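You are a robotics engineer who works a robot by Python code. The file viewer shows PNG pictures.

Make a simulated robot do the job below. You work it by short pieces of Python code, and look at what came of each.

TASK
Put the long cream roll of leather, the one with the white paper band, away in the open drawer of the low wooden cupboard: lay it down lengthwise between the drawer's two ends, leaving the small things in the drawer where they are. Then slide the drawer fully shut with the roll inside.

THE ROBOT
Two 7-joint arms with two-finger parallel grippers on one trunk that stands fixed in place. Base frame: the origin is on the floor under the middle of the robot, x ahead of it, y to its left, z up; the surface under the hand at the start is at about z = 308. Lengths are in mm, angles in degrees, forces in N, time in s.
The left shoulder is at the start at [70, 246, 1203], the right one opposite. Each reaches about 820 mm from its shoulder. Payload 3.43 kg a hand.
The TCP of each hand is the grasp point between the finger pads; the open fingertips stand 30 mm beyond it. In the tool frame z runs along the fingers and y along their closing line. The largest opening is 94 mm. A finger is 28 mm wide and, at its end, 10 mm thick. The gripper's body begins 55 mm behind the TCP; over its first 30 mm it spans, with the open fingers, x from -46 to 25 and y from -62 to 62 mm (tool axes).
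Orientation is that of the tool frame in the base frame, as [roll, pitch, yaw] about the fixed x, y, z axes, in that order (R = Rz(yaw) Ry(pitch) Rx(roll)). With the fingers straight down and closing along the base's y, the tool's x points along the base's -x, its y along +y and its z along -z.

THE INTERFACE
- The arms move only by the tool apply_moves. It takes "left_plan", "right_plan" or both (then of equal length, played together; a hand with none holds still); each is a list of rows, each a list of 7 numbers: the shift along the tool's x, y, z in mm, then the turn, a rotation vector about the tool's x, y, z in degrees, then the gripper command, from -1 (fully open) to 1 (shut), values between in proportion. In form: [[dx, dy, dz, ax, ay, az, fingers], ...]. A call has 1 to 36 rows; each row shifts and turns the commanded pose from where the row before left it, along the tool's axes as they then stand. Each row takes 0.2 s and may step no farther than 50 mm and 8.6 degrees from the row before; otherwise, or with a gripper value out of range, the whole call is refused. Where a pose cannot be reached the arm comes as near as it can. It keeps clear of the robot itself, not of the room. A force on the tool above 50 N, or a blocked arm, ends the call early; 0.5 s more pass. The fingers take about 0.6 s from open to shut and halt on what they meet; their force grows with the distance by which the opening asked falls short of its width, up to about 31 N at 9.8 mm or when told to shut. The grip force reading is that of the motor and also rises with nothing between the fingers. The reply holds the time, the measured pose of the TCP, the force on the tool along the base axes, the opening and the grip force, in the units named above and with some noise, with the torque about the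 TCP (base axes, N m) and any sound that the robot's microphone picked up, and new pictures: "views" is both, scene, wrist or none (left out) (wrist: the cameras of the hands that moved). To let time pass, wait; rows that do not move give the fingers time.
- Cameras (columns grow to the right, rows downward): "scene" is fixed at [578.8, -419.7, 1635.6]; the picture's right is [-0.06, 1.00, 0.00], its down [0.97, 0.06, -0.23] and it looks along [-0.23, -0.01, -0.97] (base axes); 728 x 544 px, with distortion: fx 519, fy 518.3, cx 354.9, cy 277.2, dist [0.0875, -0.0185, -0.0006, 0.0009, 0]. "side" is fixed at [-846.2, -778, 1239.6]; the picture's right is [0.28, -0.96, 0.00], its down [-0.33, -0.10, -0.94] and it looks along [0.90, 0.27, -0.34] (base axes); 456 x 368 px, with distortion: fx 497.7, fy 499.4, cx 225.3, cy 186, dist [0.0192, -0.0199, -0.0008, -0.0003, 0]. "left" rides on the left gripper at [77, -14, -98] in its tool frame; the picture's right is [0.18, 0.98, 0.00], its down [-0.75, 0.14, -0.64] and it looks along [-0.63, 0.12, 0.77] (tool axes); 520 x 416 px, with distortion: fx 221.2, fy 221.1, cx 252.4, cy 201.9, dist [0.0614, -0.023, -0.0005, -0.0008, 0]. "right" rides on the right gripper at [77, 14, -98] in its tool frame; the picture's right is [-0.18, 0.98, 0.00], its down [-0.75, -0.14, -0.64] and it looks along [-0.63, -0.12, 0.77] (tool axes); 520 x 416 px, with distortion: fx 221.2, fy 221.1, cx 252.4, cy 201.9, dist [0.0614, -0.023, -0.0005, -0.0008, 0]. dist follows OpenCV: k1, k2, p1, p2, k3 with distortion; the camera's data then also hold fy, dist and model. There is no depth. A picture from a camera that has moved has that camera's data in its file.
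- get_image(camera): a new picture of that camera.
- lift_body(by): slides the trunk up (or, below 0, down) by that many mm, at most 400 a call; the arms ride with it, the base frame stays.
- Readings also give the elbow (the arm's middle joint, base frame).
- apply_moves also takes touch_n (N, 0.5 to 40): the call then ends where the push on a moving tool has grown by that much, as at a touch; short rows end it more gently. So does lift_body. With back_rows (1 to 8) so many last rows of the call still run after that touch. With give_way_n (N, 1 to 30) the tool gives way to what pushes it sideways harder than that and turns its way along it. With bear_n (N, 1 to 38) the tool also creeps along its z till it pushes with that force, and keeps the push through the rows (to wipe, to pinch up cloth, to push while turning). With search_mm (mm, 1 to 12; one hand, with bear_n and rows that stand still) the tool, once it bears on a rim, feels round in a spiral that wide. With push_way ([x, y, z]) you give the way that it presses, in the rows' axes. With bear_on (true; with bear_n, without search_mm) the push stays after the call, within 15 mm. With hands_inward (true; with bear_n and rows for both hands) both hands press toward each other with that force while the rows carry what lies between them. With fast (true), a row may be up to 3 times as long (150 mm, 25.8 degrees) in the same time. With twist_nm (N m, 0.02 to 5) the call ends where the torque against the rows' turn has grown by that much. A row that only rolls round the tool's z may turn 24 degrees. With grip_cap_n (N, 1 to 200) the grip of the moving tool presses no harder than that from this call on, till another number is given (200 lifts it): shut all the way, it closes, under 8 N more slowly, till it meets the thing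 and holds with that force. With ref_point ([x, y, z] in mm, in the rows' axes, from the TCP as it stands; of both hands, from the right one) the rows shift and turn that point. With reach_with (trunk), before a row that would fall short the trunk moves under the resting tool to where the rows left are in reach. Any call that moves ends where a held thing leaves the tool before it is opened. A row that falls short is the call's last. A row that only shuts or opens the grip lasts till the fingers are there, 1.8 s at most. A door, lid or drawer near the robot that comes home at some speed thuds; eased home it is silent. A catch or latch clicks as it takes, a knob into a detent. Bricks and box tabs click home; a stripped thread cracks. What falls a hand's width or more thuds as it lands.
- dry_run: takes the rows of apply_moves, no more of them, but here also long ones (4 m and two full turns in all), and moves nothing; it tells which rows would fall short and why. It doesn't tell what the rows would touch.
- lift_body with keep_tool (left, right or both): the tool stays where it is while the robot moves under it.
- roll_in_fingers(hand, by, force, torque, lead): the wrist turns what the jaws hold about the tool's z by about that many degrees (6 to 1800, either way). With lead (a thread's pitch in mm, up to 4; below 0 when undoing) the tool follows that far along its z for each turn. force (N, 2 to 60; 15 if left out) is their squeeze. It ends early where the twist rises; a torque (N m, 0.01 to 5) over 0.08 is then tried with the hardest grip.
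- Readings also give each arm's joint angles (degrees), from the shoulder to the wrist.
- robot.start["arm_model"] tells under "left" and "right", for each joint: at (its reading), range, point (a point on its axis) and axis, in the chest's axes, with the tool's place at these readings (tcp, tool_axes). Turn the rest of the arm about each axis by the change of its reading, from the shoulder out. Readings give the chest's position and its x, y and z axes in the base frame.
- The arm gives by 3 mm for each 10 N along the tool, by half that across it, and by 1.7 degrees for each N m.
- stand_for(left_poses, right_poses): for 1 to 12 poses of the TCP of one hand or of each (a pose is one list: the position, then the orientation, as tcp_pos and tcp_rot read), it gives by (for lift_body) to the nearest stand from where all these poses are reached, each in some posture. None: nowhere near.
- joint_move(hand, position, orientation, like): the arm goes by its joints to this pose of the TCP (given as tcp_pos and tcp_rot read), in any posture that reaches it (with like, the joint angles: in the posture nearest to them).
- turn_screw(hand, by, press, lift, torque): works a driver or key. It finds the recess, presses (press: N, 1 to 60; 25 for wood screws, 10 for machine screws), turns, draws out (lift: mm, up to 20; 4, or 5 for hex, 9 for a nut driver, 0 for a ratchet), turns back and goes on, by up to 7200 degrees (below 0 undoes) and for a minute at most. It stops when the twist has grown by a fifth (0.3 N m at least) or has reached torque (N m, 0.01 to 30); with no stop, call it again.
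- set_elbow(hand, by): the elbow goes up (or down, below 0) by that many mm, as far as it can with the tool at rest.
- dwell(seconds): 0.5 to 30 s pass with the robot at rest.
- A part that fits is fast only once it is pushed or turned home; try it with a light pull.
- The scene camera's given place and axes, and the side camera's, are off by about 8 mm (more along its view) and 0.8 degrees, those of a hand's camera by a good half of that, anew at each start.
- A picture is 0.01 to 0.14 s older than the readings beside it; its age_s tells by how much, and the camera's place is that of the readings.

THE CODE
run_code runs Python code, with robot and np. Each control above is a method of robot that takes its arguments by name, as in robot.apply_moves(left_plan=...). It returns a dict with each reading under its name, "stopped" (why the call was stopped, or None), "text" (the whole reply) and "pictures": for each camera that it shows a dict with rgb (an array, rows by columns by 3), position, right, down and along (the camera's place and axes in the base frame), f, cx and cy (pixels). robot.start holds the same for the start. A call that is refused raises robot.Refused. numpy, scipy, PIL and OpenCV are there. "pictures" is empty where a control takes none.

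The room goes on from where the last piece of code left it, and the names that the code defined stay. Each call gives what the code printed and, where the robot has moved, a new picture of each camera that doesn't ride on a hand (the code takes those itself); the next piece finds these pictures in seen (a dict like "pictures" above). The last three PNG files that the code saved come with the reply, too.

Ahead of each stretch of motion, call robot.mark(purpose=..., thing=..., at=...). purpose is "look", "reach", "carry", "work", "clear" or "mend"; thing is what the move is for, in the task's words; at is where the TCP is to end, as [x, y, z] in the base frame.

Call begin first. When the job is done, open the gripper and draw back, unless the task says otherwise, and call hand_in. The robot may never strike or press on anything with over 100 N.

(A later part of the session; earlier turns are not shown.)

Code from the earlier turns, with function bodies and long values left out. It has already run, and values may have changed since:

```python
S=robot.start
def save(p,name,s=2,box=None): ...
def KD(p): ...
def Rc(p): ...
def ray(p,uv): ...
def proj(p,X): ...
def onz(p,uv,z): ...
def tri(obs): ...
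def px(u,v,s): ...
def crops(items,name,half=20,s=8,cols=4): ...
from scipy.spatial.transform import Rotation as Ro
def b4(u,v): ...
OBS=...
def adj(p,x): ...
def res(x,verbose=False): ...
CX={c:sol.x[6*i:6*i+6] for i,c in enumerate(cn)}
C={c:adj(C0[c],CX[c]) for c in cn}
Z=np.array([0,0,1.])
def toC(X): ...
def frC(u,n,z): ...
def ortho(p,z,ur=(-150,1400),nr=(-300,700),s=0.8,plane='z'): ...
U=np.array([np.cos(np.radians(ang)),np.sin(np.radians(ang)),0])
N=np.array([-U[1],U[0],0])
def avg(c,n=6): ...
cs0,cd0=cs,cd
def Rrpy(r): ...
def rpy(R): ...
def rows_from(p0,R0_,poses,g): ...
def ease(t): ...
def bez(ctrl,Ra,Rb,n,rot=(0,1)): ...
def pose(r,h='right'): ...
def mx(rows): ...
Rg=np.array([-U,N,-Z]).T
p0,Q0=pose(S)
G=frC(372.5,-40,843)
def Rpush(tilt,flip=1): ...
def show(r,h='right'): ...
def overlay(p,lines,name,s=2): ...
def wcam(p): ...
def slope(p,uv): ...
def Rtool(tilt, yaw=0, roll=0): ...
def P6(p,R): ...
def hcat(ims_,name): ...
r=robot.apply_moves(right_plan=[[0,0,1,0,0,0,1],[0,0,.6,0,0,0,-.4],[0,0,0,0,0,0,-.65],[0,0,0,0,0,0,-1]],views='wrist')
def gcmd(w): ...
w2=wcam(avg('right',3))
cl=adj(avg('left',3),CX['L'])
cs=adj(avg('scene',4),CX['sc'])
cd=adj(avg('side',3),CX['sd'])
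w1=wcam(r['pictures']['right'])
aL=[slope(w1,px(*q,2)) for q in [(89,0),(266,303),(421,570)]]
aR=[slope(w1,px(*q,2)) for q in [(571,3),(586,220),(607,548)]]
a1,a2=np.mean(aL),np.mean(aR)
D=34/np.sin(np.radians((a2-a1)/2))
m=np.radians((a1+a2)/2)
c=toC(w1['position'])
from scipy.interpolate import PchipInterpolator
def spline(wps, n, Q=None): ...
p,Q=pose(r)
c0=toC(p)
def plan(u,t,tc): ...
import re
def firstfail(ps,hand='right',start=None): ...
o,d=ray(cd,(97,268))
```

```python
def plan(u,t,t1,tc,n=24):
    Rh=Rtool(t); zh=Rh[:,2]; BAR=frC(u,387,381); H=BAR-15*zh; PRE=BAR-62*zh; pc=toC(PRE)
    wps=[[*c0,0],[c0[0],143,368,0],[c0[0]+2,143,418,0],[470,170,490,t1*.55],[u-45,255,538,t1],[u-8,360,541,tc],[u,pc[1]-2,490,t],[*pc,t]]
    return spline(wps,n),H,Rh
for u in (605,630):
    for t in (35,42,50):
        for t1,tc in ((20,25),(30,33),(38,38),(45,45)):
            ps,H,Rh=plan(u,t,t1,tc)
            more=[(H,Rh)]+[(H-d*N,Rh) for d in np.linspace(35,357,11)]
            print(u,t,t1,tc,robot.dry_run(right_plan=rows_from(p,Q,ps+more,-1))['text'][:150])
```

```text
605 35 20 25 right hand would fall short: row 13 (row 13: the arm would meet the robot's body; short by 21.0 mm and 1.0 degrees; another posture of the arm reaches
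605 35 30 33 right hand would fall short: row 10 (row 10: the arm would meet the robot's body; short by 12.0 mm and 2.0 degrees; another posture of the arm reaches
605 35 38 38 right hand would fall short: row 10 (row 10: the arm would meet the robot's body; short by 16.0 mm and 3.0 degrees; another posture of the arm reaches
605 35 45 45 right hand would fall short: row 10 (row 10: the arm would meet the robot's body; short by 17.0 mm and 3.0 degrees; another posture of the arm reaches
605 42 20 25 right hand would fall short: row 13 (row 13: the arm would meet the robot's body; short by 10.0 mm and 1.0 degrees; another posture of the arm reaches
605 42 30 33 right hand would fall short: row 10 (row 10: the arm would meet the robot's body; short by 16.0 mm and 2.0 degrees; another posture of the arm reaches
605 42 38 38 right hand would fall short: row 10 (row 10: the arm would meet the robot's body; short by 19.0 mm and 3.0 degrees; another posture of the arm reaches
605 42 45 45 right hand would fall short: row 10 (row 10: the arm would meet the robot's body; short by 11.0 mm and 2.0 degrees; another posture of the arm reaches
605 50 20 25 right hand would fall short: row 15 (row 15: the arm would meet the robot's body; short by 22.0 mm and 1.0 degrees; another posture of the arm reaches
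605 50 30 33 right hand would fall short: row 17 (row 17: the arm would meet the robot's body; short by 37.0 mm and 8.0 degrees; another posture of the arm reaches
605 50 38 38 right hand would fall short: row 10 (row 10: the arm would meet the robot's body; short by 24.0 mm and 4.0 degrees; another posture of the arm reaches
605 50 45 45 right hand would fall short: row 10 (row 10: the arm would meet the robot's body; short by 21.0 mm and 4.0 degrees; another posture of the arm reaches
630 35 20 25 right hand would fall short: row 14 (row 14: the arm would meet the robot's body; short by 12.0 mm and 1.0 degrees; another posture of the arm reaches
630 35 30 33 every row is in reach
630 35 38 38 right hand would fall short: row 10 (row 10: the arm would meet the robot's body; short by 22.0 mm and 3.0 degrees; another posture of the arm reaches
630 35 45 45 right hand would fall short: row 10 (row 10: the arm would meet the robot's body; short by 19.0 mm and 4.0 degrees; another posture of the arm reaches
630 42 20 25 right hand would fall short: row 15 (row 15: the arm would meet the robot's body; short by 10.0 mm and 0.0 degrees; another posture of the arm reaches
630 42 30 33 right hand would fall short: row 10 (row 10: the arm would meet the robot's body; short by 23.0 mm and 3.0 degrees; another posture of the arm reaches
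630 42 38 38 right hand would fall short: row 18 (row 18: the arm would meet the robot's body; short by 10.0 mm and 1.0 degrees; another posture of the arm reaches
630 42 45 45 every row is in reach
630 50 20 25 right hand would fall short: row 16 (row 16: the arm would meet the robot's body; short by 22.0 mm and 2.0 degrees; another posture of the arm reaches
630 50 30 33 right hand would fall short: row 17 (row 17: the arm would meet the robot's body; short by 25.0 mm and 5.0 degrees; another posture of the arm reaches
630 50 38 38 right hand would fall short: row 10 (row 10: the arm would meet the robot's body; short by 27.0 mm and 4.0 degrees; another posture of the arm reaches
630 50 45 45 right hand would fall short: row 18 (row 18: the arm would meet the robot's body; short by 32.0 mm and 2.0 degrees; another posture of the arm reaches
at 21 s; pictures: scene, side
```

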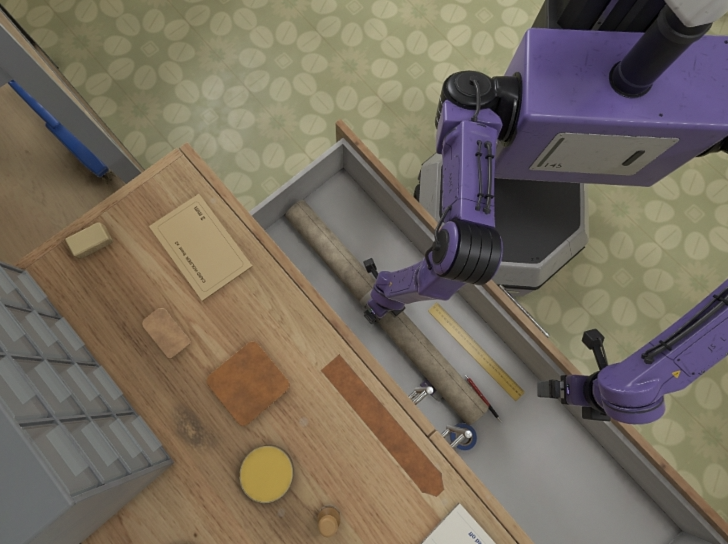

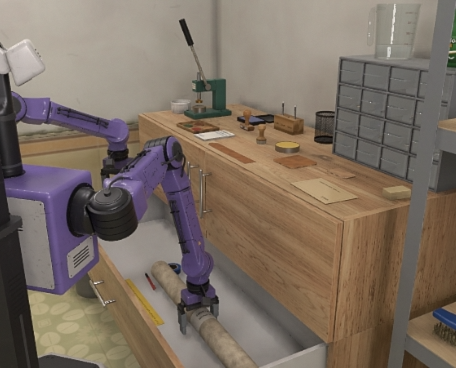

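```python
AM=S['arm_model']
def fk(q,h='right',chest=np.array([0.5,-0.7,804.2])):
    m=AM[h]; R=np.eye(3); t=np.zeros(3); pts=[];axs=[]
    for i in range(7):
        a=np.array(m['axis'][i]); a/=np.linalg.norm(a); c=np.array(m['point'][i])
        pts.append(R@c+t+chest); axs.append(R@a)
        Ri=Ro.from_rotvec(a*np.radians(q[i]-m['at'][i])).as_matrix()
        t=t+R@(c-Ri@c); R=R@Ri
    return R@np.array(m['tcp'])+t+chest, R@np.array(m['tool_axes']).T, np.array(pts), np.array(axs)
def track(q,ps,h='right',chest=np.array([0.5,-0.7,804.2]),W=np.ones(7)):
    q=np.array(q,float); out=[]
    for P_,R_ in ps:
        for _ in range(40):
            x,R,pts,axs=fk(q,h,chest)
            e=np.r_[(P_-x)/1000,Ro.from_matrix(R_@R.T).as_rotvec()]
            if np.linalg.norm(e)<1e-4: break
            e*=min(1,.01/(np.linalg.norm(e[:3])+1e-9),.05/(np.linalg.norm(e[3:])+1e-9))
            J=np.r_[np.cross(axs,(x-pts)/1000).T,axs.T]*W
            q+=np.degrees(W*(J.T@np.linalg.solve(J@J.T+1e-5*np.eye(6),e)))
        out.append((q.copy(),pts[3]))
    return out
ps0=bez([p0,frC(330,-35,1000),frC(372.5,-40,990),frC(372.5,-40,960),G],Q0,Rg,17,(0,.65))
o=track(S['right_joint angles'],ps0,chest=np.array([.9,-.4,1203.5])); print('model',o[-1][0].round(1),'real [100.3, -3.4, -49.1, 85.9, -122.6, 60.0, 45.9]')
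ps1=bez([frC(374,-39.7,879.4),frC(395,90,890),frC(410,146,890),frC(410,146,790)],Rg,Rg,14)
o=track([104.6, -5.5, -51.1, 89.4, -125.5, 63.2, 45.0],ps1,chest=np.array([.9,-.4,1203.5])); print('model',o[-1][0].round(1),'real [115.4, -1.9, -17.1, 117.2, -93.0, 18.8, 32.6]')
for args in [(630,35,30,33),(630,42,45,45),(605,35,20,25)]:
    ps,H,Rh=plan(*args); more=[(H,Rh)]+[(H-d*N,Rh) for d in np.linspace(35,357,4)]
    print(args)
    for i,((q,e),(P_,R_)) in enumerate(zip(track(r['right_joint angles'],ps+more),ps+more)):
        if i%2 or i>23: print(i+1,toC(P_).round(0),q.round(0),'elbow',e.round(0))
```

```text
model [ 100.1   -3.1  -48.9   85.7 -122.7   60.    46. ] real [100.3, -3.4, -49.1, 85.9, -122.6, 60.0, 45.9]
model [104.3 -25.2 -32.2 117.1 -87.9  44.9  31.7] real [115.4, -1.9, -17.1, 117.2, -93.0, 18.8, 32.6]
(630, 35, 30, 33)
2 [409. 145. 358.] [109.  -1. -16. 112. -85.  18.  26.] elbow [ 354. -252.  870.]
4 [409. 143. 386.] [114.  -1. -17. 116. -92.  19.  32.] elbow [ 346. -249.  898.]
6 [413. 144. 429.] [ 122.   -6.  -19.  122. -101.   22.   40.] elbow [ 330. -226.  934.]
8 [451. 160. 476.] [133. -20. -12. 131. -73.  16.  28.] elbow [ 292. -155.  970.]
10 [503. 188. 509.] [144. -32.   2. 133. -62.   6.  38.] elbow [238. -94. 986.]
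12 [564. 231. 533.] [152. -31.  19. 129. -52. -15.  47.] elbow [ 207.  -88. 1006.]
14 [602. 289. 540.] [156. -34.  32. 124. -42. -28.  53.] elbow [ 186.  -71. 1005.]
16 [621. 357. 541.] [160. -37.  44. 120. -34. -39.  60.] elbow [ 165.  -54. 1001.]
18 [629. 410. 511.] [160. -46.  52. 113. -30. -44.  67.] elbow [150. -22. 972.]
20 [630. 422. 472.] [157. -54.  50. 108. -29. -42.  69.] elbow [147.   0. 938.]
22 [630. 422. 443.] [154. -59.  47. 105. -29. -39.  69.] elbow [146.  13. 911.]
24 [630. 423. 432.] [152. -61.  45. 104. -28. -38.  69.] elbow [145.  18. 901.]
25 [630. 396. 393.] [143. -69.  32. 100. -25. -31.  64.] elbow [146.  29. 861.]
26 [630. 361. 393.] [138. -68.  24. 101. -25. -26.  59.] elbow [156.  26. 858.]
27 [630. 253. 393.] [118. -61.  -3. 101. -32. -15.  49.] elbow [209.   6. 845.]
28 [630. 146. 393.] [106. -47. -18.  94. -40. -10.  42.] elbow [275. -42. 834.]
29 [630.  39. 393.] [101. -27. -20.  80. -45. -13.  31.] elbow [ 334. -126.  826.]
(630, 42, 45, 45)
2 [409. 145. 358.] [109.  -1. -16. 112. -85.  18.  26.] elbow [ 354. -252.  871.]
4 [409. 143. 387.] [114.  -1. -17. 116. -93.  19.  32.] elbow [ 346. -248.  898.]
6 [413. 144. 430.] [122.  -6. -19. 122. -99.  21.  39.] elbow [ 329. -227.  935.]
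8 [453. 161. 477.] [131. -33. -13. 133. -55.  21.  18.] elbow [276. -96. 945.]
10 [506. 190. 510.] [148. -53.   6. 135. -38.  10.  30.] elbow [186. -13. 933.]
12 [568. 234. 534.] [168. -59.  30. 128. -28. -12.  41.] elbow [124.   8. 934.]
14 [604. 294. 540.] [175. -55.  44. 122. -22. -28.  48.] elbow [105.   3. 949.]
16 [622. 363. 541.] [179. -53.  55. 116. -18. -41.  56.] elbow [ 90.  -0. 958.]
18 [629. 418. 507.] [178. -57.  62. 109. -14. -46.  61.] elbow [ 89.  11. 939.]
20 [630. 428. 469.] [176. -64.  62. 105. -14. -44.  63.] elbow [ 91.  25. 907.]
22 [630. 428. 438.] [175. -70.  61. 101. -13. -42.  63.] elbow [ 92.  34. 879.]
24 [630. 428. 427.] [174. -72.  60.  99. -12. -42.  63.] elbow [ 92.  36. 868.]
25 [630. 397. 392.] [170. -80.  53.  96.  -6. -35.  56.] elbow [ 92.  43. 828.]
26 [630. 362. 392.] [168. -82.  46.  98.   1. -30.  46.] elbow [ 94.  43. 817.]
27 [630. 255. 392.] [175. -99.  34.  99.  65. -27. -14.] elbow [ 89.  36. 738.]
28 [630. 147. 392.] [ 198. -116.   45.   94.  100.  -36.  -40.] elbow [135.   4. 670.]
29 [630.  40. 392.] [ 212. -134.   52.   81.  115.  -44.  -47.] elbow [202. -54. 630.]
(605, 35, 20, 25)
2 [409. 145. 357.] [109.  -1. -16. 112. -85.  18.  26.] elbow [ 354. -252.  870.]
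4 [409. 143. 385.] [114.  -1. -17. 116. -92.  19.  32.] elbow [ 346. -249.  896.]
6 [412. 143. 427.] [ 121.   -6.  -19.  121. -101.   22.   40.] elbow [ 332. -228.  931.]
8 [448. 158. 472.] [132. -15. -13. 128. -94.  17.  44.] elbow [ 299. -178.  971.]
10 [495. 187. 508.] [143. -30.  -4. 132. -99.  16.  65.] elbow [ 247. -105.  987.]
12 [546. 235. 534.] [ 160.  -51.   11.  131. -112.   27.   92.] elbow [157. -17. 961.]
14 [579. 296. 540.] [ 183.  -58.   36.  129. -124.   31.  116.] elbow [ 86.   9. 942.]
16 [597. 360. 541.] [ 202.  -57.   59.  126. -138.   35.  140.] elbow [ 33.  11. 935.]
18 [604. 412. 509.] [ 221.  -60.   84.  118. -154.   37.  168.] elbow [ -6.  18. 897.]
20 [605. 422. 471.] [ 225.  -65.   93.  113. -157.   35.  176.] elbow [  0.  28. 872.]
22 [605. 423. 442.] [ 227.  -69.   97.  110. -158.   33.  181.] elbow [ 12.  34. 854.]
24 [605. 423. 432.] [ 227.  -70.   99.  109. -159.   32.  183.] elbow [ 16.  36. 848.]
25 [605. 396. 393.] [ 228.  -79.  101.  105. -159.   26.  185.] elbow [ 45.  43. 819.]
26 [605. 361. 393.] [ 224.  -82.   96.  106. -149.   23.  174.] elbow [ 60.  44. 811.]
27 [605. 253. 393.] [ 223.  -94.   86.  106. -109.   23.  129.] elbow [107.  40. 768.]
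28 [605. 146. 393.] [ 230. -111.   85.   99.  -90.   31.  102.] elbow [171.  14. 723.]
29 [605.  39. 393.] [ 235. -129.   84.   86.  -87.   38.   93.] elbow [239. -39. 689.]
at 21 s; pictures: none, as the robot has not moved
```

```python
Wf=np.array([1,0,1,1,1,1,1.])
qn=np.array(r['right_joint angles'])
for args in [(630,35,30,33),(630,42,45,45),(605,35,20,25),(615,35,0,10)]:
    ps,H,Rh=plan(*args); more=[(H,Rh)]+[(H-d*N,Rh) for d in np.linspace(35,357,8)]
    print(args)
    for i,((q,e),(P_,R_)) in enumerate(zip(track(qn,ps+more,W=Wf),ps+more)):
        if i%2 or i>23:
            x,R,pts,axs=fk(q); fa=pts[5]-pts[3]; fa/=np.linalg.norm(fa)
            print(i+1,toC(P_).round(0),q.round(0),'elbowC',toC(e).round(0),'J5 axis',(np.array([U,N,Z])@axs[4]).round(2))
```

```text
-138.] elbowC [494. 231. 788.] J5 axis [ 0.33  0.63 -0.7 ]
28 [630. 269. 393.] [  97.   -1.   37.  102.   43.   81. -135.] elbowC [493. 229. 817.] J5 axis [ 0.34  0.5  -0.8 ]
29 [630. 223. 393.] [ 101.   -1.   31.  100.   49.   71. -133.] elbowC [490. 228. 836.] J5 axis [ 0.35  0.37 -0.86]
30 [630. 177. 393.] [ 104.   -1.   25.   97.   54.   62. -134.] elbowC [487. 227. 847.] J5 axis [ 0.36  0.23 -0.9 ]
31 [630. 131. 393.] [ 105.   -1.   20.   93.   59.   53. -135.] elbowC [485. 225. 851.] J5 axis [ 0.37  0.1  -0.92]
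32 [630.  85. 393.] [ 105.   -1.   14.   87.   65.   46. -139.] elbowC [483. 223. 850.] J5 axis [ 0.38 -0.03 -0.93]
33 [630.  39. 393.] [ 103.   -1.    9.   80.   74.   39. -144.] elbowC [482. 221. 842.] J5 axis [ 0.38 -0.16 -0.91]
(630, 42, 45, 45)
2 [409. 145. 358.] [109.  -1. -17. 112. -85.  19.  26.] elbowC [470. 215. 870.] J5 axis [-0.24 -0.14 -0.96]
4 [409. 143. 387.] [115.  -1. -17. 116. -93.  18.  32.] elbowC [464. 220. 899.] J5 axis [-0.22 -0.16 -0.96]
6 [413. 144. 430.] [ 124.   -1.  -16.  122. -103.   16.   42.] elbowC [450. 234. 943.] J5 axis [-0.16 -0.19 -0.97]
8 [453. 161. 477.] [135.  -1.  -2. 133.  39.  18. -94.] elbowC [433. 262. 990.] J5 axis [-0.   -0.06 -1.  ]
10 [506. 190. 510.] [ 137.   -1.   16.  135.   54.   47. -115.] elbowC [435. 273. 997.] J5 axis [ 0.14  0.11 -0.98]
12 [568. 234. 534.] [ 130.   -1.   33.  128.   55.   77. -128.] elbowC [455. 265. 971.] J5 axis [ 0.26  0.34 -0.91]
14 [604. 294. 540.] [ 119.   -1.   47.  122.   49.   98. -138.] elbowC [475. 251. 929.] J5 axis [ 0.3   0.56 -0.77]
16 [622. 363. 541.] [ 101.   -1.   61.  116.   28.  128. -153.] elbowC [496. 237. 847.] J5 axis [ 0.3   0.81 -0.51]
18 [629. 418. 507.] [  73.   -1.   73.  109.  -40.  183. -206.] elbowC [489. 247. 712.] J5 axis [ 0.35  0.93 -0.15]
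20 [630. 428. 469.] [  63.   -1.   74.  105.  -47.  179. -206.] elbowC [476. 261. 668.] J5 axis [ 0.4   0.91 -0.12]
22 [630. 428. 438.] [  59.   -1.   72.  101.  -43.  169. -198.] elbowC [466. 270. 646.] J5 axis [ 0.43  0.89 -0.15]
24 [630. 428. 427.] [  57.   -1.   72.   99.  -40.  164. -194.] elbowC [463. 273. 639.] J5 axis [ 0.44  0.88 -0.16]
25 [630. 397. 392.] [  65.   -1.   62.   96.   -9.  136. -166.] elbowC [474. 259. 668.] J5 axis [ 0.4   0.84 -0.36]
26 [630. 362. 392.] [  75.   -1.   55.   98.    8.  122. -154.] elbowC [487. 244. 713.] J5 axis [ 0.36  0.78 -0.51]
27 [630. 316. 392.] [  85.   -1.   47.   99.   23.  107. -144.] elbowC [493. 234. 758.] J5 axis [ 0.34  0.68 -0.65]
28 [630. 270. 392.] [  92.   -1.   40.  100.   32.   94. -139.] elbowC [493. 230. 790.] J5 axis [ 0.34  0.55 -0.76]
29 [630. 224. 392.] [  97.   -1.   34.   98.   39.   83. -135.] elbowC [492. 228. 813.] J5 axis [ 0.34  0.43 -0.84]
30 [630. 178. 392.] [ 100.   -1.   28.   96.   44.   74. -134.] elbowC [489. 226. 828.] J5 axis [ 0.35  0.29 -0.89]
31 [630. 132. 392.] [ 102.   -1.   22.   92.   49.   65. -134.] elbowC [487. 225. 835.] J5 axis [ 0.36  0.16 -0.92]
32 [630.  86. 392.] [ 102.   -1.   17.   87.   54.   56. -135.] elbowC [485. 223. 836.] J5 axis [ 0.37  0.03 -0.93]
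33 [630.  40. 392.] [ 101.   -1.   11.   81.   60.   48. -138.] elbowC [484. 221. 831.] J5 axis [ 0.38 -0.1  -0.92]
(605, 35, 20, 25)
2 [409. 145. 357.] [109.  -1. -16. 112. -85.  19.  26.] elbowC [470. 215. 870.] J5 axis [-0.24 -0.14 -0.96]
4 [409. 143. 385.] [114.  -1. -17. 116. -92.  18.  31.] elbowC [464. 220. 897.] J5 axis [-0.22 -0.16 -0.96]
6 [412. 143. 427.] [ 123.   -1.  -17.  121. -105.   17.   44.] elbowC [452. 232. 938.] J5 axis [-0.17 -0.19 -0.97]
8 [448. 158. 472.] [ 135.   -1.   -8.  128. -122.    2.   71.] elbowC [432. 258. 987.] J5 axis [-0.01 -0.16 -0.99]
10 [495. 187. 508.] [142.  -1.   5. 132. -81. -15.  46.] elbowC [ 418.  282. 1015.] J5 axis [ 0.16 -0.09 -0.98]
12 [546. 235. 534.] [145.  -1.  21. 131. -72. -32.  56.] elbowC [ 417.  294. 1024.] J5 axis [ 0.31  0.05 -0.95]
14 [579. 296. 540.] [139.  -1.  36. 129. -69. -50.  72.] elbowC [ 433.  287. 1008.] J5 axis [ 0.35  0.27 -0.89]
16 [597. 360. 541.] [128.  -1.  50. 126. -66. -73.  89.] elbowC [461. 268. 967.] J5 axis [ 0.32  0.54 -0.78]
18 [604. 412. 509.] [  95.   -1.   63.  118.  -66. -119.  117.] elbowC [498. 236. 818.] J5 axis [ 0.23  0.87 -0.44]
20 [605. 422. 471.] [  82.   -1.   64.  113.  -70. -130.  122.] elbowC [495. 239. 751.] J5 axis [ 0.25  0.9  -0.35]
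22 [605. 423. 442.] [  77.   -1.   62.  110.  -76. -130.  121.] elbowC [491. 243. 726.] J5 axis [ 0.27  0.9  -0.35]
24 [605. 423. 432.] [  75.   -1.   61.  109.  -78. -129.  120.] elbowC [489. 244. 717.] J5 axis [ 0.27  0.89 -0.35]
25 [605. 396. 393.] [  77.   -1.   54.  105.  -86. -116.  112.] elbowC [489. 242. 723.] J5 axis [ 0.28  0.83 -0.49]
26 [605. 361. 393.] [  85.   -1.   48.  106.  -88. -104.  107.] elbowC [493. 234. 761.] J5 axis [ 0.26  0.75 -0.61]
27 [605. 315. 393.] [ 94.  -1.  41. 107. -90. -91. 101.] elbowC [494. 230. 800.] J5 axis [ 0.26  0.63 -0.74]
28 [605. 269. 393.] [ 99.  -1.  35. 107. -93. -79.  96.] elbowC [492. 229. 828.] J5 axis [ 0.27  0.5  -0.83]
29 [605. 223. 393.] [103.  -1.  28. 105. -95. -69.  90.] elbowC [488. 228. 846.] J5 axis [ 0.28  0.36 -0.89]
30 [605. 177. 393.] [106.  -1.  22. 102. -96. -60.  84.] elbowC [485. 227. 857.] J5 axis [ 0.29  0.23 -0.93]
31 [605. 131. 393.] [107.  -1.  17.  98. -97. -51.  78.] elbowC [483. 226. 861.] J5 axis [ 0.3   0.1  -0.95]
32 [605.  85. 393.] [107.  -1.  11.  92. -96. -43.  71.] elbowC [481. 223. 860.] J5 axis [ 0.31 -0.03 -0.95]
33 [605.  39. 393.] [105.  -1.   6.  86. -92. -36.  62.] elbowC [480. 221. 852.] J5 axis [ 0.31 -0.16 -0.94]
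(615, 35, 0, 10)
2 [409. 145. 357.] [109.  -1. -16. 112. -85.  19.  26.] elbowC [470. 215. 870.] J5 axis [-0.24 -0.14 -0.96]
4 [409. 143. 385.] [114.  -1. -17. 116. -92.  18.  32.] elbowC [464. 220. 897.] J5 axis [-0.22 -0.16 -0.96]
6 [413. 144. 428.] [ 123.   -1.  -17.  121. -107.   17.   45.] elbowC [451. 233. 939.] J5 axis [-0.17 -0.2  -0.97]
8 [449. 159. 473.] [ 134.   -1.  -11.  125. -143.   15.   84.] elbowC [433. 256. 985.] J5 axis [-0.01 -0.22 -0.98]
10 [499. 188. 508.] [ 141.   -1.   -1.  126. -180.   18.  126.] elbowC [ 419.  277. 1012.] J5 axis [ 0.18 -0.21 -0.96]
12 [554. 234. 534.] [ 145.   -1.   12.  124. -203.   25.  155.] elbowC [ 414.  291. 1024.] J5 axis [ 0.35 -0.12 -0.93]
14 [588. 293. 540.] [ 143.   -1.   25.  124. -226.   30.  184.] elbowC [ 421.  293. 1021.] J5 axis [ 0.43  0.06 -0.9 ]
16 [607. 359. 541.] [ 137.   -1.   42.  125. -260.   47.  217.] elbowC [ 441.  284. 1000.] J5 axis [ 0.42  0.35 -0.84]
18 [614. 411. 510.] [  98.   -1.   63.  117. -320.  111.  218.] elbowC [497. 236. 833.] J5 axis [ 0.27  0.84 -0.47]
20 [615. 422. 472.] [  81.   -1.   65.  111. -347.  132.  205.] elbowC [494. 240. 744.] J5 axis [ 0.28  0.9  -0.32]
22 [615. 423. 443.] [  75.   -1.   64.  108. -352.  131.  204.] elbowC [489. 244. 719.] J5 axis [ 0.3   0.89 -0.33]
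24 [615. 423. 432.] [  74.   -1.   63.  107. -353.  131.  204.] elbowC [487. 246. 710.] J5 axis [ 0.31  0.89 -0.33]
25 [615. 396. 393.] [  76.   -1.   56.  103. -345.  117.  213.] elbowC [488. 243. 717.] J5 axis [ 0.31  0.83 -0.47]
26 [615. 361. 393.] [  84.   -1.   50.  104. -334.  105.  220.] elbowC [493. 235. 756.] J5 axis [ 0.29  0.75 -0.6 ]
27 [615. 315. 393.] [  93.   -1.   42.  105. -324.   91.  226.] elbowC [494. 230. 796.] J5 axis [ 0.29  0.63 -0.72]
28 [615. 269. 393.] [  99.   -1.   36.  105. -317.   80.  229.] elbowC [492. 229. 824.] J5 axis [ 0.3   0.5  -0.82]
29 [615. 223. 393.] [ 103.   -1.   29.  103. -312.   70.  230.] elbowC [489. 228. 842.] J5 axis [ 0.31  0.36 -0.88]
30 [615. 177. 393.] [ 105.   -1.   23.  100. -307.   60.  230.] elbowC [486. 227. 853.] J5 axis [ 0.32  0.23 -0.92]
31 [615. 131. 393.] [ 106.   -1.   18.   96. -303.   52.  228.] elbowC [484. 226. 858.] J5 axis [ 0.33  0.1  -0.94]
32 [615.  85. 393.] [ 106.   -1.   13.   90. -297.   44.  225.] elbowC [482. 223. 856.] J5 axis [ 0.34 -0.03 -0.94]
33 [615.  39. 393.] [ 104.   -1.    7.   83. -289.   37.  220.] elbowC [481. 221. 848.] J5 axis [ 0.34 -0.16 -0.93]
at 21 s; pictures: none, as the robot has not moved
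```

```python
import time
def Rtool2(tilt,side=0):
    # side>0 leans the fingers toward +u
    return Ro.from_rotvec(-np.radians(tilt)*U).as_matrix()@Ro.from_rotvec(-np.radians(side)*N).as_matrix()@Rg
print((np.array([U,N,Z])@Rtool2(0,10))[:,2].round(2))
def spline2(wps,n):
    w=np.array(wps,float); s=np.r_[0,np.cumsum(np.linalg.norm(np.diff(w[:,:3],axis=0),axis=1))]
    f=PchipInterpolator(s/s[-1],w); out=[]
    v=np.minimum(1,np.minimum((np.arange(n)+.7)/4,(n-np.arange(n)-.3)/5)); tt=np.cumsum(v)/v.sum()
    for t in tt:
        x=f(min(t,1)); out.append((frC(*x[:3]),Rtool2(*x[3:])))
    return out
def plan2(u,t,ta,t1,tc,sa,s1,n=22):
    Rh=Rtool(t); zh=Rh[:,2]; BAR=frC(u,387,381); H=BAR-15*zh; PRE=BAR-62*zh; pc=toC(PRE)
    wps=[[*c0,0,0],[c0[0],143,368,0,0],[c0[0]+2,143,418,0,0],[470,170,490,ta,sa],[u-45,255,538,t1,s1],[u-8,360,541,tc,s1*.5],[u,pc[1]-2,490,t,s1*.1],[*pc,t,0]]
    return spline2(wps,n),H,Rh
rng=np.random.default_rng(0); t0=time.time()
for ta,t1,tc in ((5,18,28),(9,22,30),(13,26,32)):
    for sa,s1 in ((-8,-8),(0,0),(6,10),(12,18)):
        o=[]
        for k in range(4):
            ps,H,Rh=plan2(615+rng.uniform(-8,8),35+rng.uniform(-2,2),ta+rng.uniform(-1,1),t1,tc,sa,s1)
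            more=[(H,Rh)]+[(H-d*N,Rh) for d in np.linspace(35,357,9)]
            o.append(firstfail(ps+more)[0])
        print(ta,t1,tc,sa,s1,o)
print(time.time()-t0)
```

```text
[ 0.17  0.   -0.98]
5 18 28 -8 -8 [13, 13, 13, 13]
5 18 28 0 0 [12, 12, 12, 12]
5 18 28 6 10 [10, 10, 10, 10]
5 18 28 12 18 [14, 15, 14, 14]
9 22 30 -8 -8 [13, 13, 13, 13]
9 22 30 0 0 [10, 11, 11, 10]
9 22 30 6 10 [10, 10, 10, 10]
9 22 30 12 18 [16, 16, 15, 16]
13 26 32 -8 -8 [15, 14, 15, 15]
13 26 32 0 0 [8, 16, 8, 8]
13 26 32 6 10 [11, 10, 10, 11]
13 26 32 12 18 [16, 16, None, 16]
29.35641598701477
at 21 s; pictures: scene, side
```

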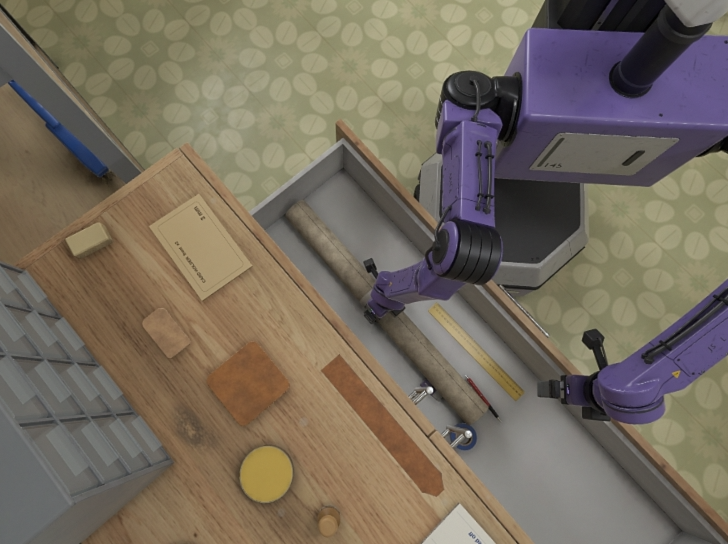

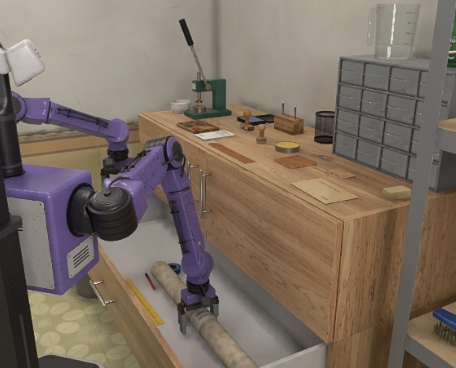

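```python
def spline3(wps,steps):
    w=np.array(wps,float); s=np.r_[0,np.cumsum(np.linalg.norm(np.diff(w[:,:3],axis=0),axis=1))]
    f=PchipInterpolator(s/s[-1],w); tt=np.cumsum(steps)/np.sum(steps)
    return [(frC(*x[:3]),Rtool2(*x[3:])) for x in f(np.minimum(tt,1))]
def plan3(u,t,ta,t1,tc,sa,s1):
    Rh=Rtool(t); zh=Rh[:,2]; BAR=frC(u,387,381); H=BAR-15*zh; PRE=BAR-62*zh; pc=toC(PRE)
    wps=[[*c0,0,0],[c0[0],143,368,0,0],[c0[0]+2,143,418,0,0],[470,170,490,ta,sa],[u-45,255,538,t1,s1],[u-8,360,541,tc,s1*.5],[u,pc[1]-2,490,t,s1*.1],[*pc,t,0]]
    return spline3(wps,[8,18,26,28,26,22]+[18]*8+[16]*14+[18,18,16,11,5]),H,Rh
t0=time.time()
for ta,t1,tc in ((5,18,24),(9,22,28),(14,28,33)):
    for sa,s1 in ((-8,-8),(0,0),(12,18)):
        o=[]
        for k in range(4):
            ps,H,Rh=plan3(615+rng.uniform(-8,8),35+rng.uniform(-2,2),ta+rng.uniform(-1,1),t1,tc,sa,s1)
            more=[(H,Rh)]+[(H-d*N,Rh) for d in (150,355)]
            o.append(firstfail(ps+more)[0])
        print(ta,t1,tc,sa,s1,o)
print(time.time()-t0)
```

```text
5 18 24 -8 -8 [24, 25, 25, 25]
5 18 24 0 0 [25, 25, 24, 25]
5 18 24 12 18 [25, 25, 25, 25]
9 22 28 -8 -8 [27, 25, 25, 27]
9 22 28 0 0 [26, None, 26, 25]
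9 22 28 12 18 [26, 26, 26, 27]
14 28 33 -8 -8 [None, None, None, None]
14 28 33 0 0 [9, 9, 9, 9]
14 28 33 12 18 [None, None, None, None]
18.827163457870483
at 21 s; pictures: scene, side
```

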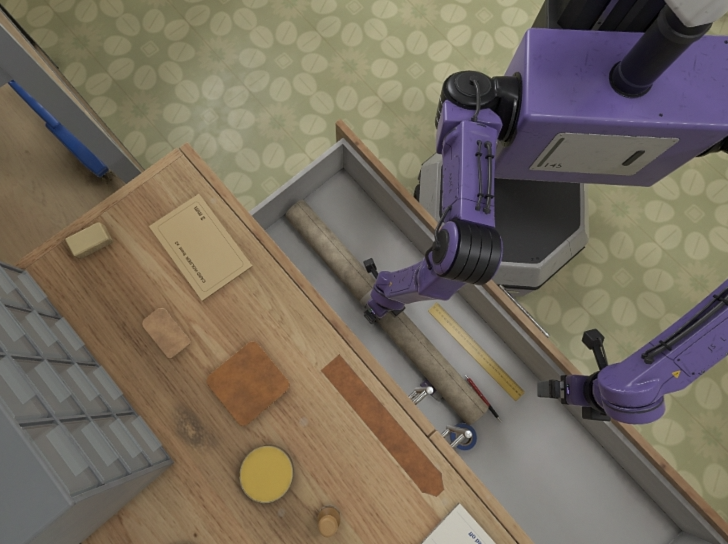

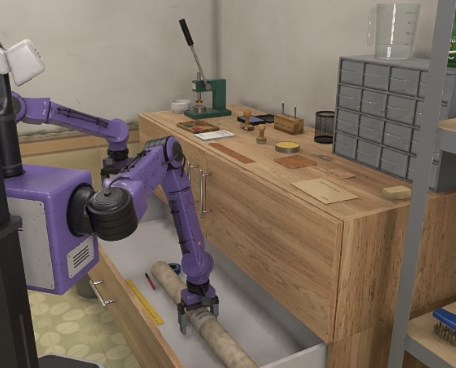

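```python
def plan4(u,t,ta,t1,tc,sa,s1,sf):
    Rh=Rtool2(t,sf); zh=Rh[:,2]; BAR=frC(u,387,381); H=BAR-15*zh; PRE=BAR-58*zh; pc=toC(PRE)
    wps=[[*c0,0,0],[c0[0],143,364,0,0],[c0[0]+2,142,416,0,0],[475,170,490,ta,sa],[u-55,255,538,t1,s1],[u-20,355,541,tc,s1*.6+sf*.4],[pc[0]-3,pc[1]-3,490,t,s1*.2+sf*.8],[*pc,t,sf]]
    return spline3(wps,[8,18,26,28,26,22]+[18]*8+[16]*14+[18,18,16,11,5]),H,Rh
for sf in (6,12):
  for ta,t1,tc in ((12,26,32),(15,29,34)):
    o=[]
    for k in range(6):
        ps,H,Rh=plan4(628+rng.uniform(-8,8),35+rng.uniform(-2,2),ta+rng.uniform(-2,2),t1+rng.uniform(-2,2),tc,13+rng.uniform(-2,2),18+rng.uniform(-2,2),sf)
        more=[(H,Rh)]+[(H-d*N,Rh) for d in (150,358)]
        o.append(firstfail(ps+more)[0])
    print(sf,ta,t1,tc,o)
ps,H,Rh=plan4(628,35,15,29,34,13,18,12)
gs=[-1 if toC(q)[2]<440 and i<10 else gcmd(36) for i,(q,_) in enumerate(ps)]
def corners(q,R,w):
    L=[[x,y,30] for x in(-14,14) for y in(-w/2-10,w/2+10)]+[[x,y,z] for x in(-46,25) for y in(-62,62) for z in(-55,-85)]+[[100,14,-80]]
    return toC(q+np.array(L)@R.T)
for i,((q,R),g) in enumerate(zip(ps,gs)):
    c=corners(q,R,(1-g)*47); dn=np.maximum(np.maximum(317-c[:,1],c[:,1]-347),0); dz=np.maximum(c[:,2]-480,0)
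    print(i+1,toC(q).round(0),round(g,2),np.hypot(dn,dz).min().round(0))
```

```text
6 12 26 32 [None, None, None, None, None, None]
6 15 29 34 [None, None, None, None, None, None]
12 12 26 32 [None, None, None, None, None, None]
12 15 29 34 [None, None, None, None, None, None]
1 [409. 145. 356.] -1 110.0
2 [409. 143. 373.] -1 112.0
3 [410. 142. 400.] -1 113.0
4 [412. 142. 425.] -1 112.0
5 [425. 147. 446.] 0.23 106.0
6 [441. 154. 463.] 0.23 99.0
7 [455. 160. 475.] 0.23 93.0
8 [469. 167. 486.] 0.23 87.0
9 [481. 174. 494.] 0.23 83.0
10 [495. 182. 503.] 0.23 78.0
11 [509. 191. 511.] 0.23 74.0
12 [523. 202. 519.] 0.23 70.0
13 [537. 213. 526.] 0.23 68.0
14 [550. 226. 531.] 0.23 67.0
15 [560. 237. 535.] 0.23 66.0
16 [569. 249. 537.] 0.23 60.0
17 [576. 261. 538.] 0.23 50.0
18 [583. 275. 539.] 0.23 39.0
19 [590. 290. 540.] 0.23 27.0
20 [596. 306. 540.] 0.23 18.0
21 [601. 322. 541.] 0.23 18.0
22 [605. 337. 541.] 0.23 18.0
23 [608. 352. 541.] 0.23 21.0
24 [609. 366. 539.] 0.23 29.0
25 [610. 382. 532.] 0.23 40.0
26 [611. 397. 520.] 0.23 31.0
27 [612. 409. 507.] 0.23 26.0
28 [613. 416. 494.] 0.23 27.0
29 [614. 418. 479.] 0.23 29.0
30 [615. 419. 462.] 0.23 30.0
31 [615. 419. 445.] 0.23 31.0
32 [616. 420. 433.] 0.23 31.0
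33 [616. 420. 427.] 0.23 31.0
at 21 s; pictures: scene, side
```

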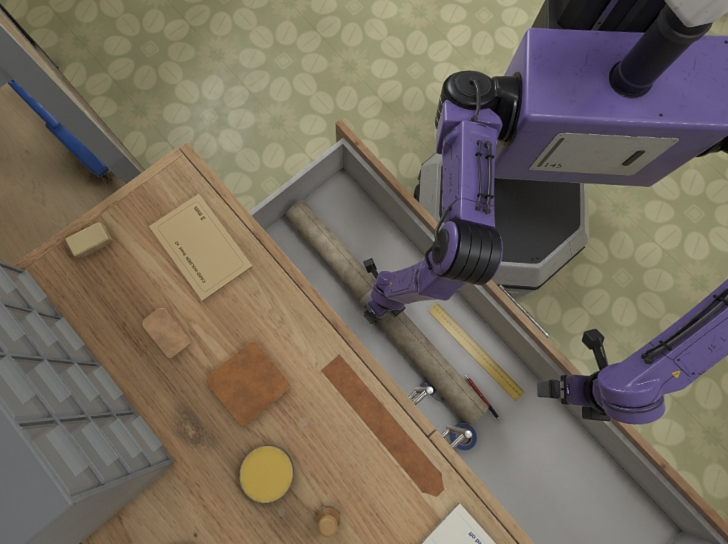

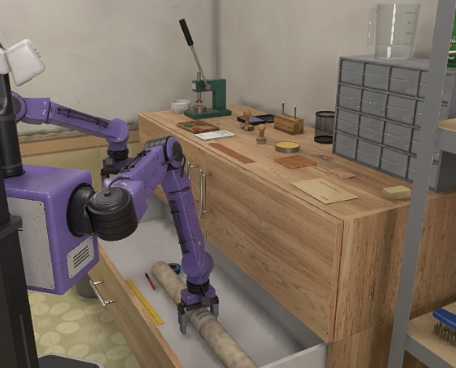

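```python
gs=[-1 if i<6 else gcmd(36) for i in range(len(ps))]
p,Q=pose(r); rows=rows_from(p,Q,ps,gs); print(mx(rows))
d=robot.dry_run(right_plan=rows)['text']; print(d)
if d.startswith('every'):
    robot.mark(purpose='reach',thing='drawer (its handle)',at=[float(x) for x in H])
    r=robot.apply_moves(right_plan=rows,views='wrist'); show(r); print(r['text'][:300])
    w=wcam(avg('right',3))
    overlay(w,[(frC(560,387,381),frC(727,387,381)),(frC(578,347,381),frC(578,387,381)),(frC(710,347,381),frC(710,387,381)),(frC(400,347,480),frC(1000,347,480)),(frC(400,347,282),frC(1000,347,282))],'a.png')
    cl=adj(avg('left',3),CX['L']); ortho(cl,314,(590,830),(30,290),2.9).save('b.png')
```

```text
(np.float64(26.7), np.float64(5.5))
every row is in reach
stopped None | C [617.5 420.1 428.3] rot [-144.4, 9.9, -128.2] F(u,n,z) [0.5 0.6 1.3] T [0.01 0.   0.02] w 35.6 gf 0.0
  joints [96.7, -15.1, 46.6, 113.2, 32.3, 97.1, -120.1] elbow [534. 292. 817.] chest [0.4, 0.1, 804.9] left [782. 249. 668.]
t: 30.6
left_tcp_pos: [550.7, -5.2, 667.8]
left_tcp_rot: [-180.0, 0.0, 179.9]
left_contact_force: [0.2, -0.3, -0.5]
left_ft_torque: [0.0, 0.0, 0.0]
left_width: 93.8
left_gripper_force: 0.1
left_joint angles: [129.1, -5.7, 38.8, 70.4, -6.2, -78.7, 64.8]
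left_elbow: [307.0, 196.3, 967.9]
right_tcp_pos
at 31 s; pictures: scene, side, a.png, b.png
```

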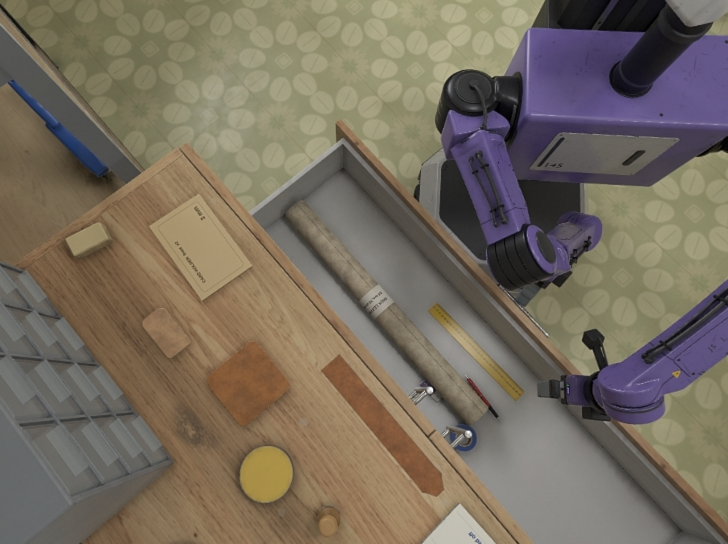

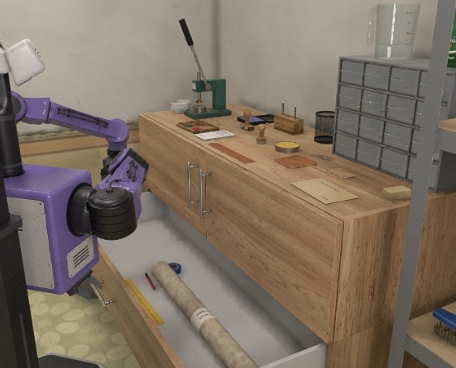

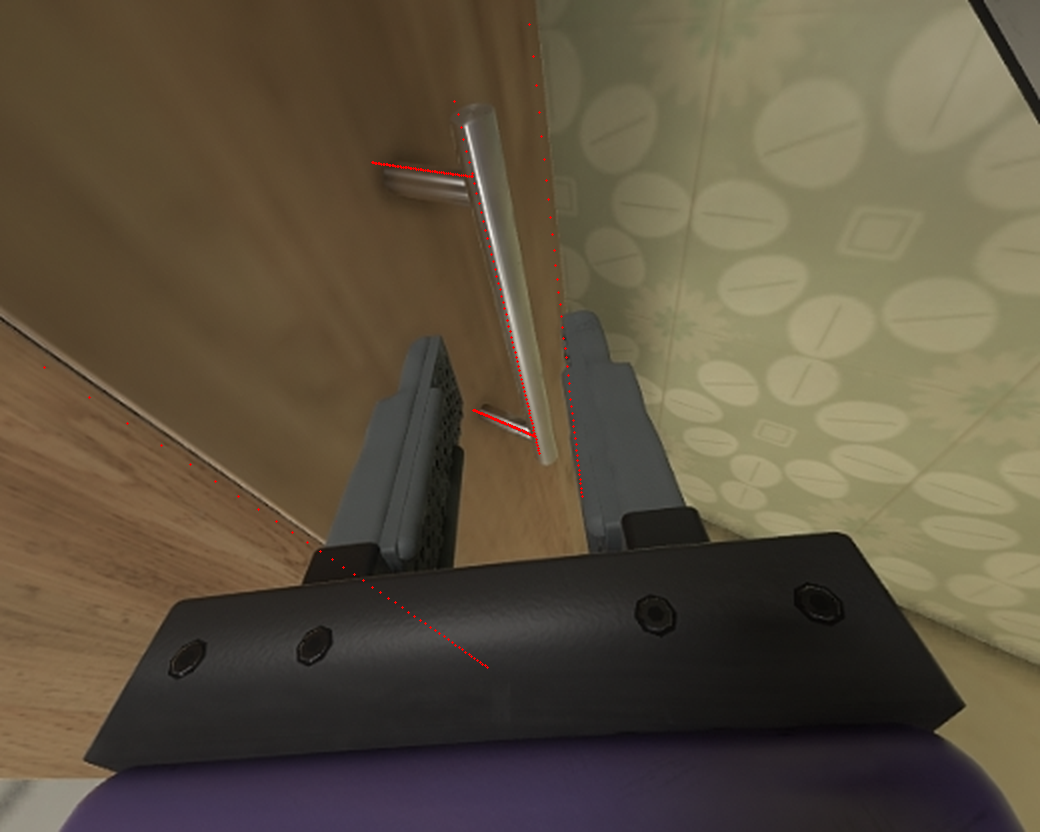

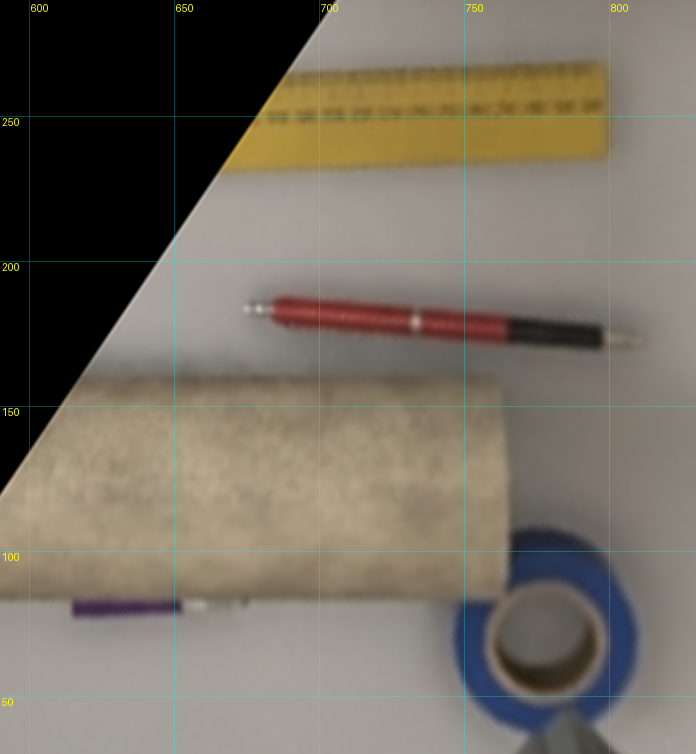

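```python
def onplane(p,uv,ax,val):
    o,d=ray(p,uv); a=[U,N,Z][ax]; return toC(o+d*(val-toC(o)[ax])/(d@a))
print('post bases',onplane(w,px(387,177,2),1,347).round(1),onplane(w,px(482,412,2),1,347).round(1))
print('panel edges',onplane(w,px(0,317,2),1,347).round(1),onplane(w,px(320,541,2),1,347).round(1),onplane(w,px(536,0,2),1,347).round(1),onplane(w,px(563,300,2),1,347).round(1))
for k,uv in (('dha',px(474,116,2)),('dhb',px(548,461,2))):
    X,e=tri([(w,uv)]*6+[(C[c],q) for c,q in OBS[k].items()]); print(k,toC(X).round(1),e[5:])
for z in (377,381,385): print([onplane(w,px(*q,2),2,z).round(1) for q in ((474,116),(500,250),(548,461))])
p,Q=pose(r)
print('finger tips in picture',(proj(w,p+np.array([[14,-17.8,30],[14,17.8,30],[-14,-17.8,30]])@Q.T)*2+.5).round(0))
cs=adj(avg('scene',4),CX['sc'])
hcat([ortho(cs0,318,(590,830),(30,290),2.9),ortho(cs,318,(590,830),(30,290),2.9)],'b.png')
```

```text
post bases [584.1 347.  377.6] [718.1 347.  375.9]
panel edges [561.5 347.  477.1] [680.1 347.  477.1] [567.2 347.  275.6] [714.3 347.  277.9]
dha [563.7 389.  378.3] [0.7, 3.4, 1.2, 3.0]
dhb [731.4 390.  380.4] [1.5, 3.3, 3.1, 4.5]
[array([564.6, 388.6, 377. ]), array([603.4, 387.5, 377. ]), array([740.1, 388.3, 377. ])]
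[array([562.9, 392. , 381. ]), array([600. , 390.9, 381. ]), array([731.2, 391.7, 381. ])]
[array([561.1, 395.3, 385. ]), array([596.7, 394.3, 385. ]), array([722.4, 395.1, 385. ])]
finger tips in picture [[441. 335.]
 [557. 316.]
 [464. 404.]]
at 31 s; pictures: b.png
```

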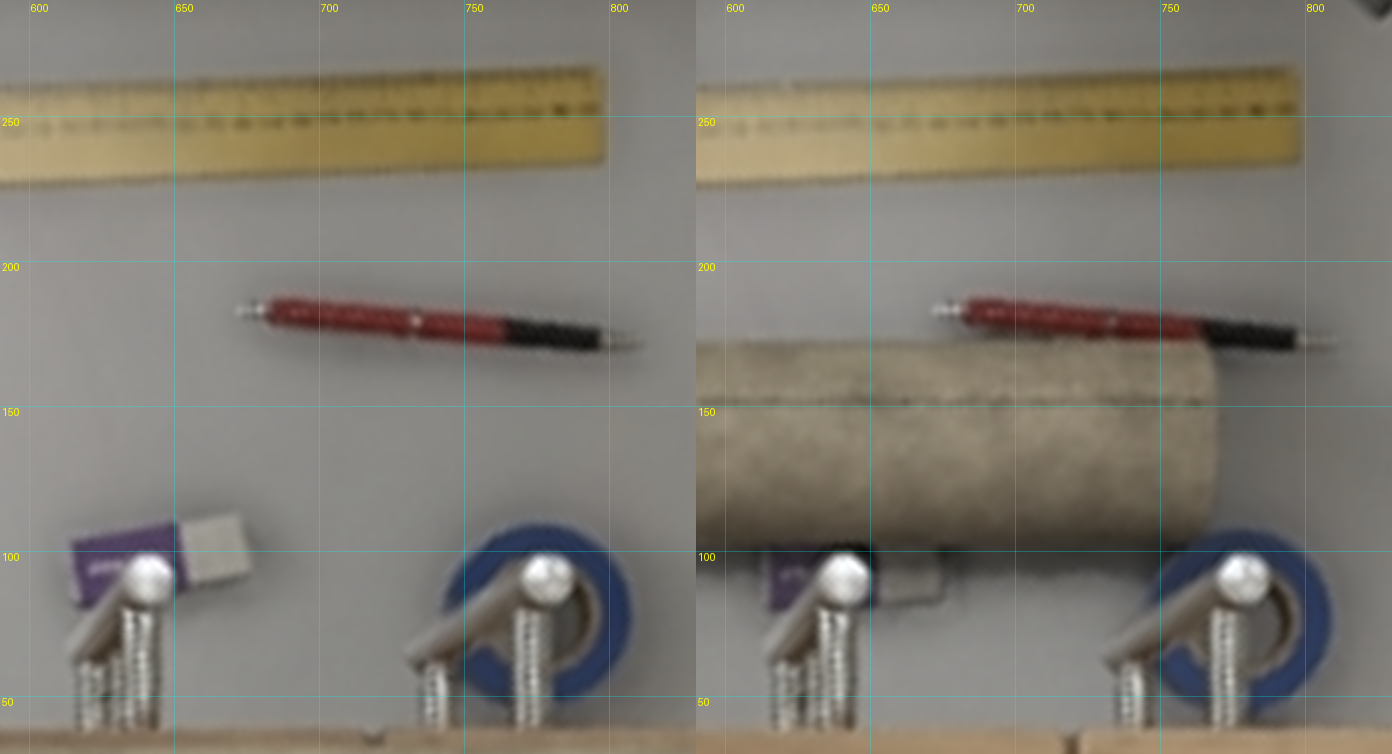

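```python
BAR=frC(630,389.3,378); p,Q=pose(r); H=BAR-13*Q[:,2]
print('bar in tool',(Q.T@(BAR-p)).round(1))
robot.mark(purpose='reach',thing='drawer (its handle)',at=[float(x) for x in H])
rows=rows_from(p,Q,bez([p,H],Q,Q,5),[gcmd(36)]*4+[gcmd(30)])+[[0,0,0,0,0,0,gcmd(22)],[0,0,0,0,0,0,gcmd(16)],[0,0,0,0,0,0,1]]
r=robot.apply_moves(right_plan=rows,views='wrist',grip_cap_n=28); show(r); print(r.get('right_mean force'))
save(r['pictures']['right'],'a.png',2)
p,Q=pose(r)
print(robot.dry_run(right_plan=rows_from(p,Q,[(p-d*N,Q) for d in np.linspace(10,358,36)],1))['text'])
```

```text
bar in tool [ 0.   3.7 60.2]
stopped None | C [627.3 393.5 388.2] rot [-144.2, 9.5, -128.3] F(u,n,z) [ 0.1 -0.9  1.7] T [0.04 0.06 0.05] w 11.8 gf 31.3
  joints [89.8, -12.1, 42.4, 106.8, 26.8, 94.5, -122.4] elbow [525. 276. 782.] chest [0.2, 0.6, 806.3] left [782. 249. 668.]
[0.15, 0.0, 0.85]
every row is in reach
at 33 s; pictures: scene, side, a.png
```

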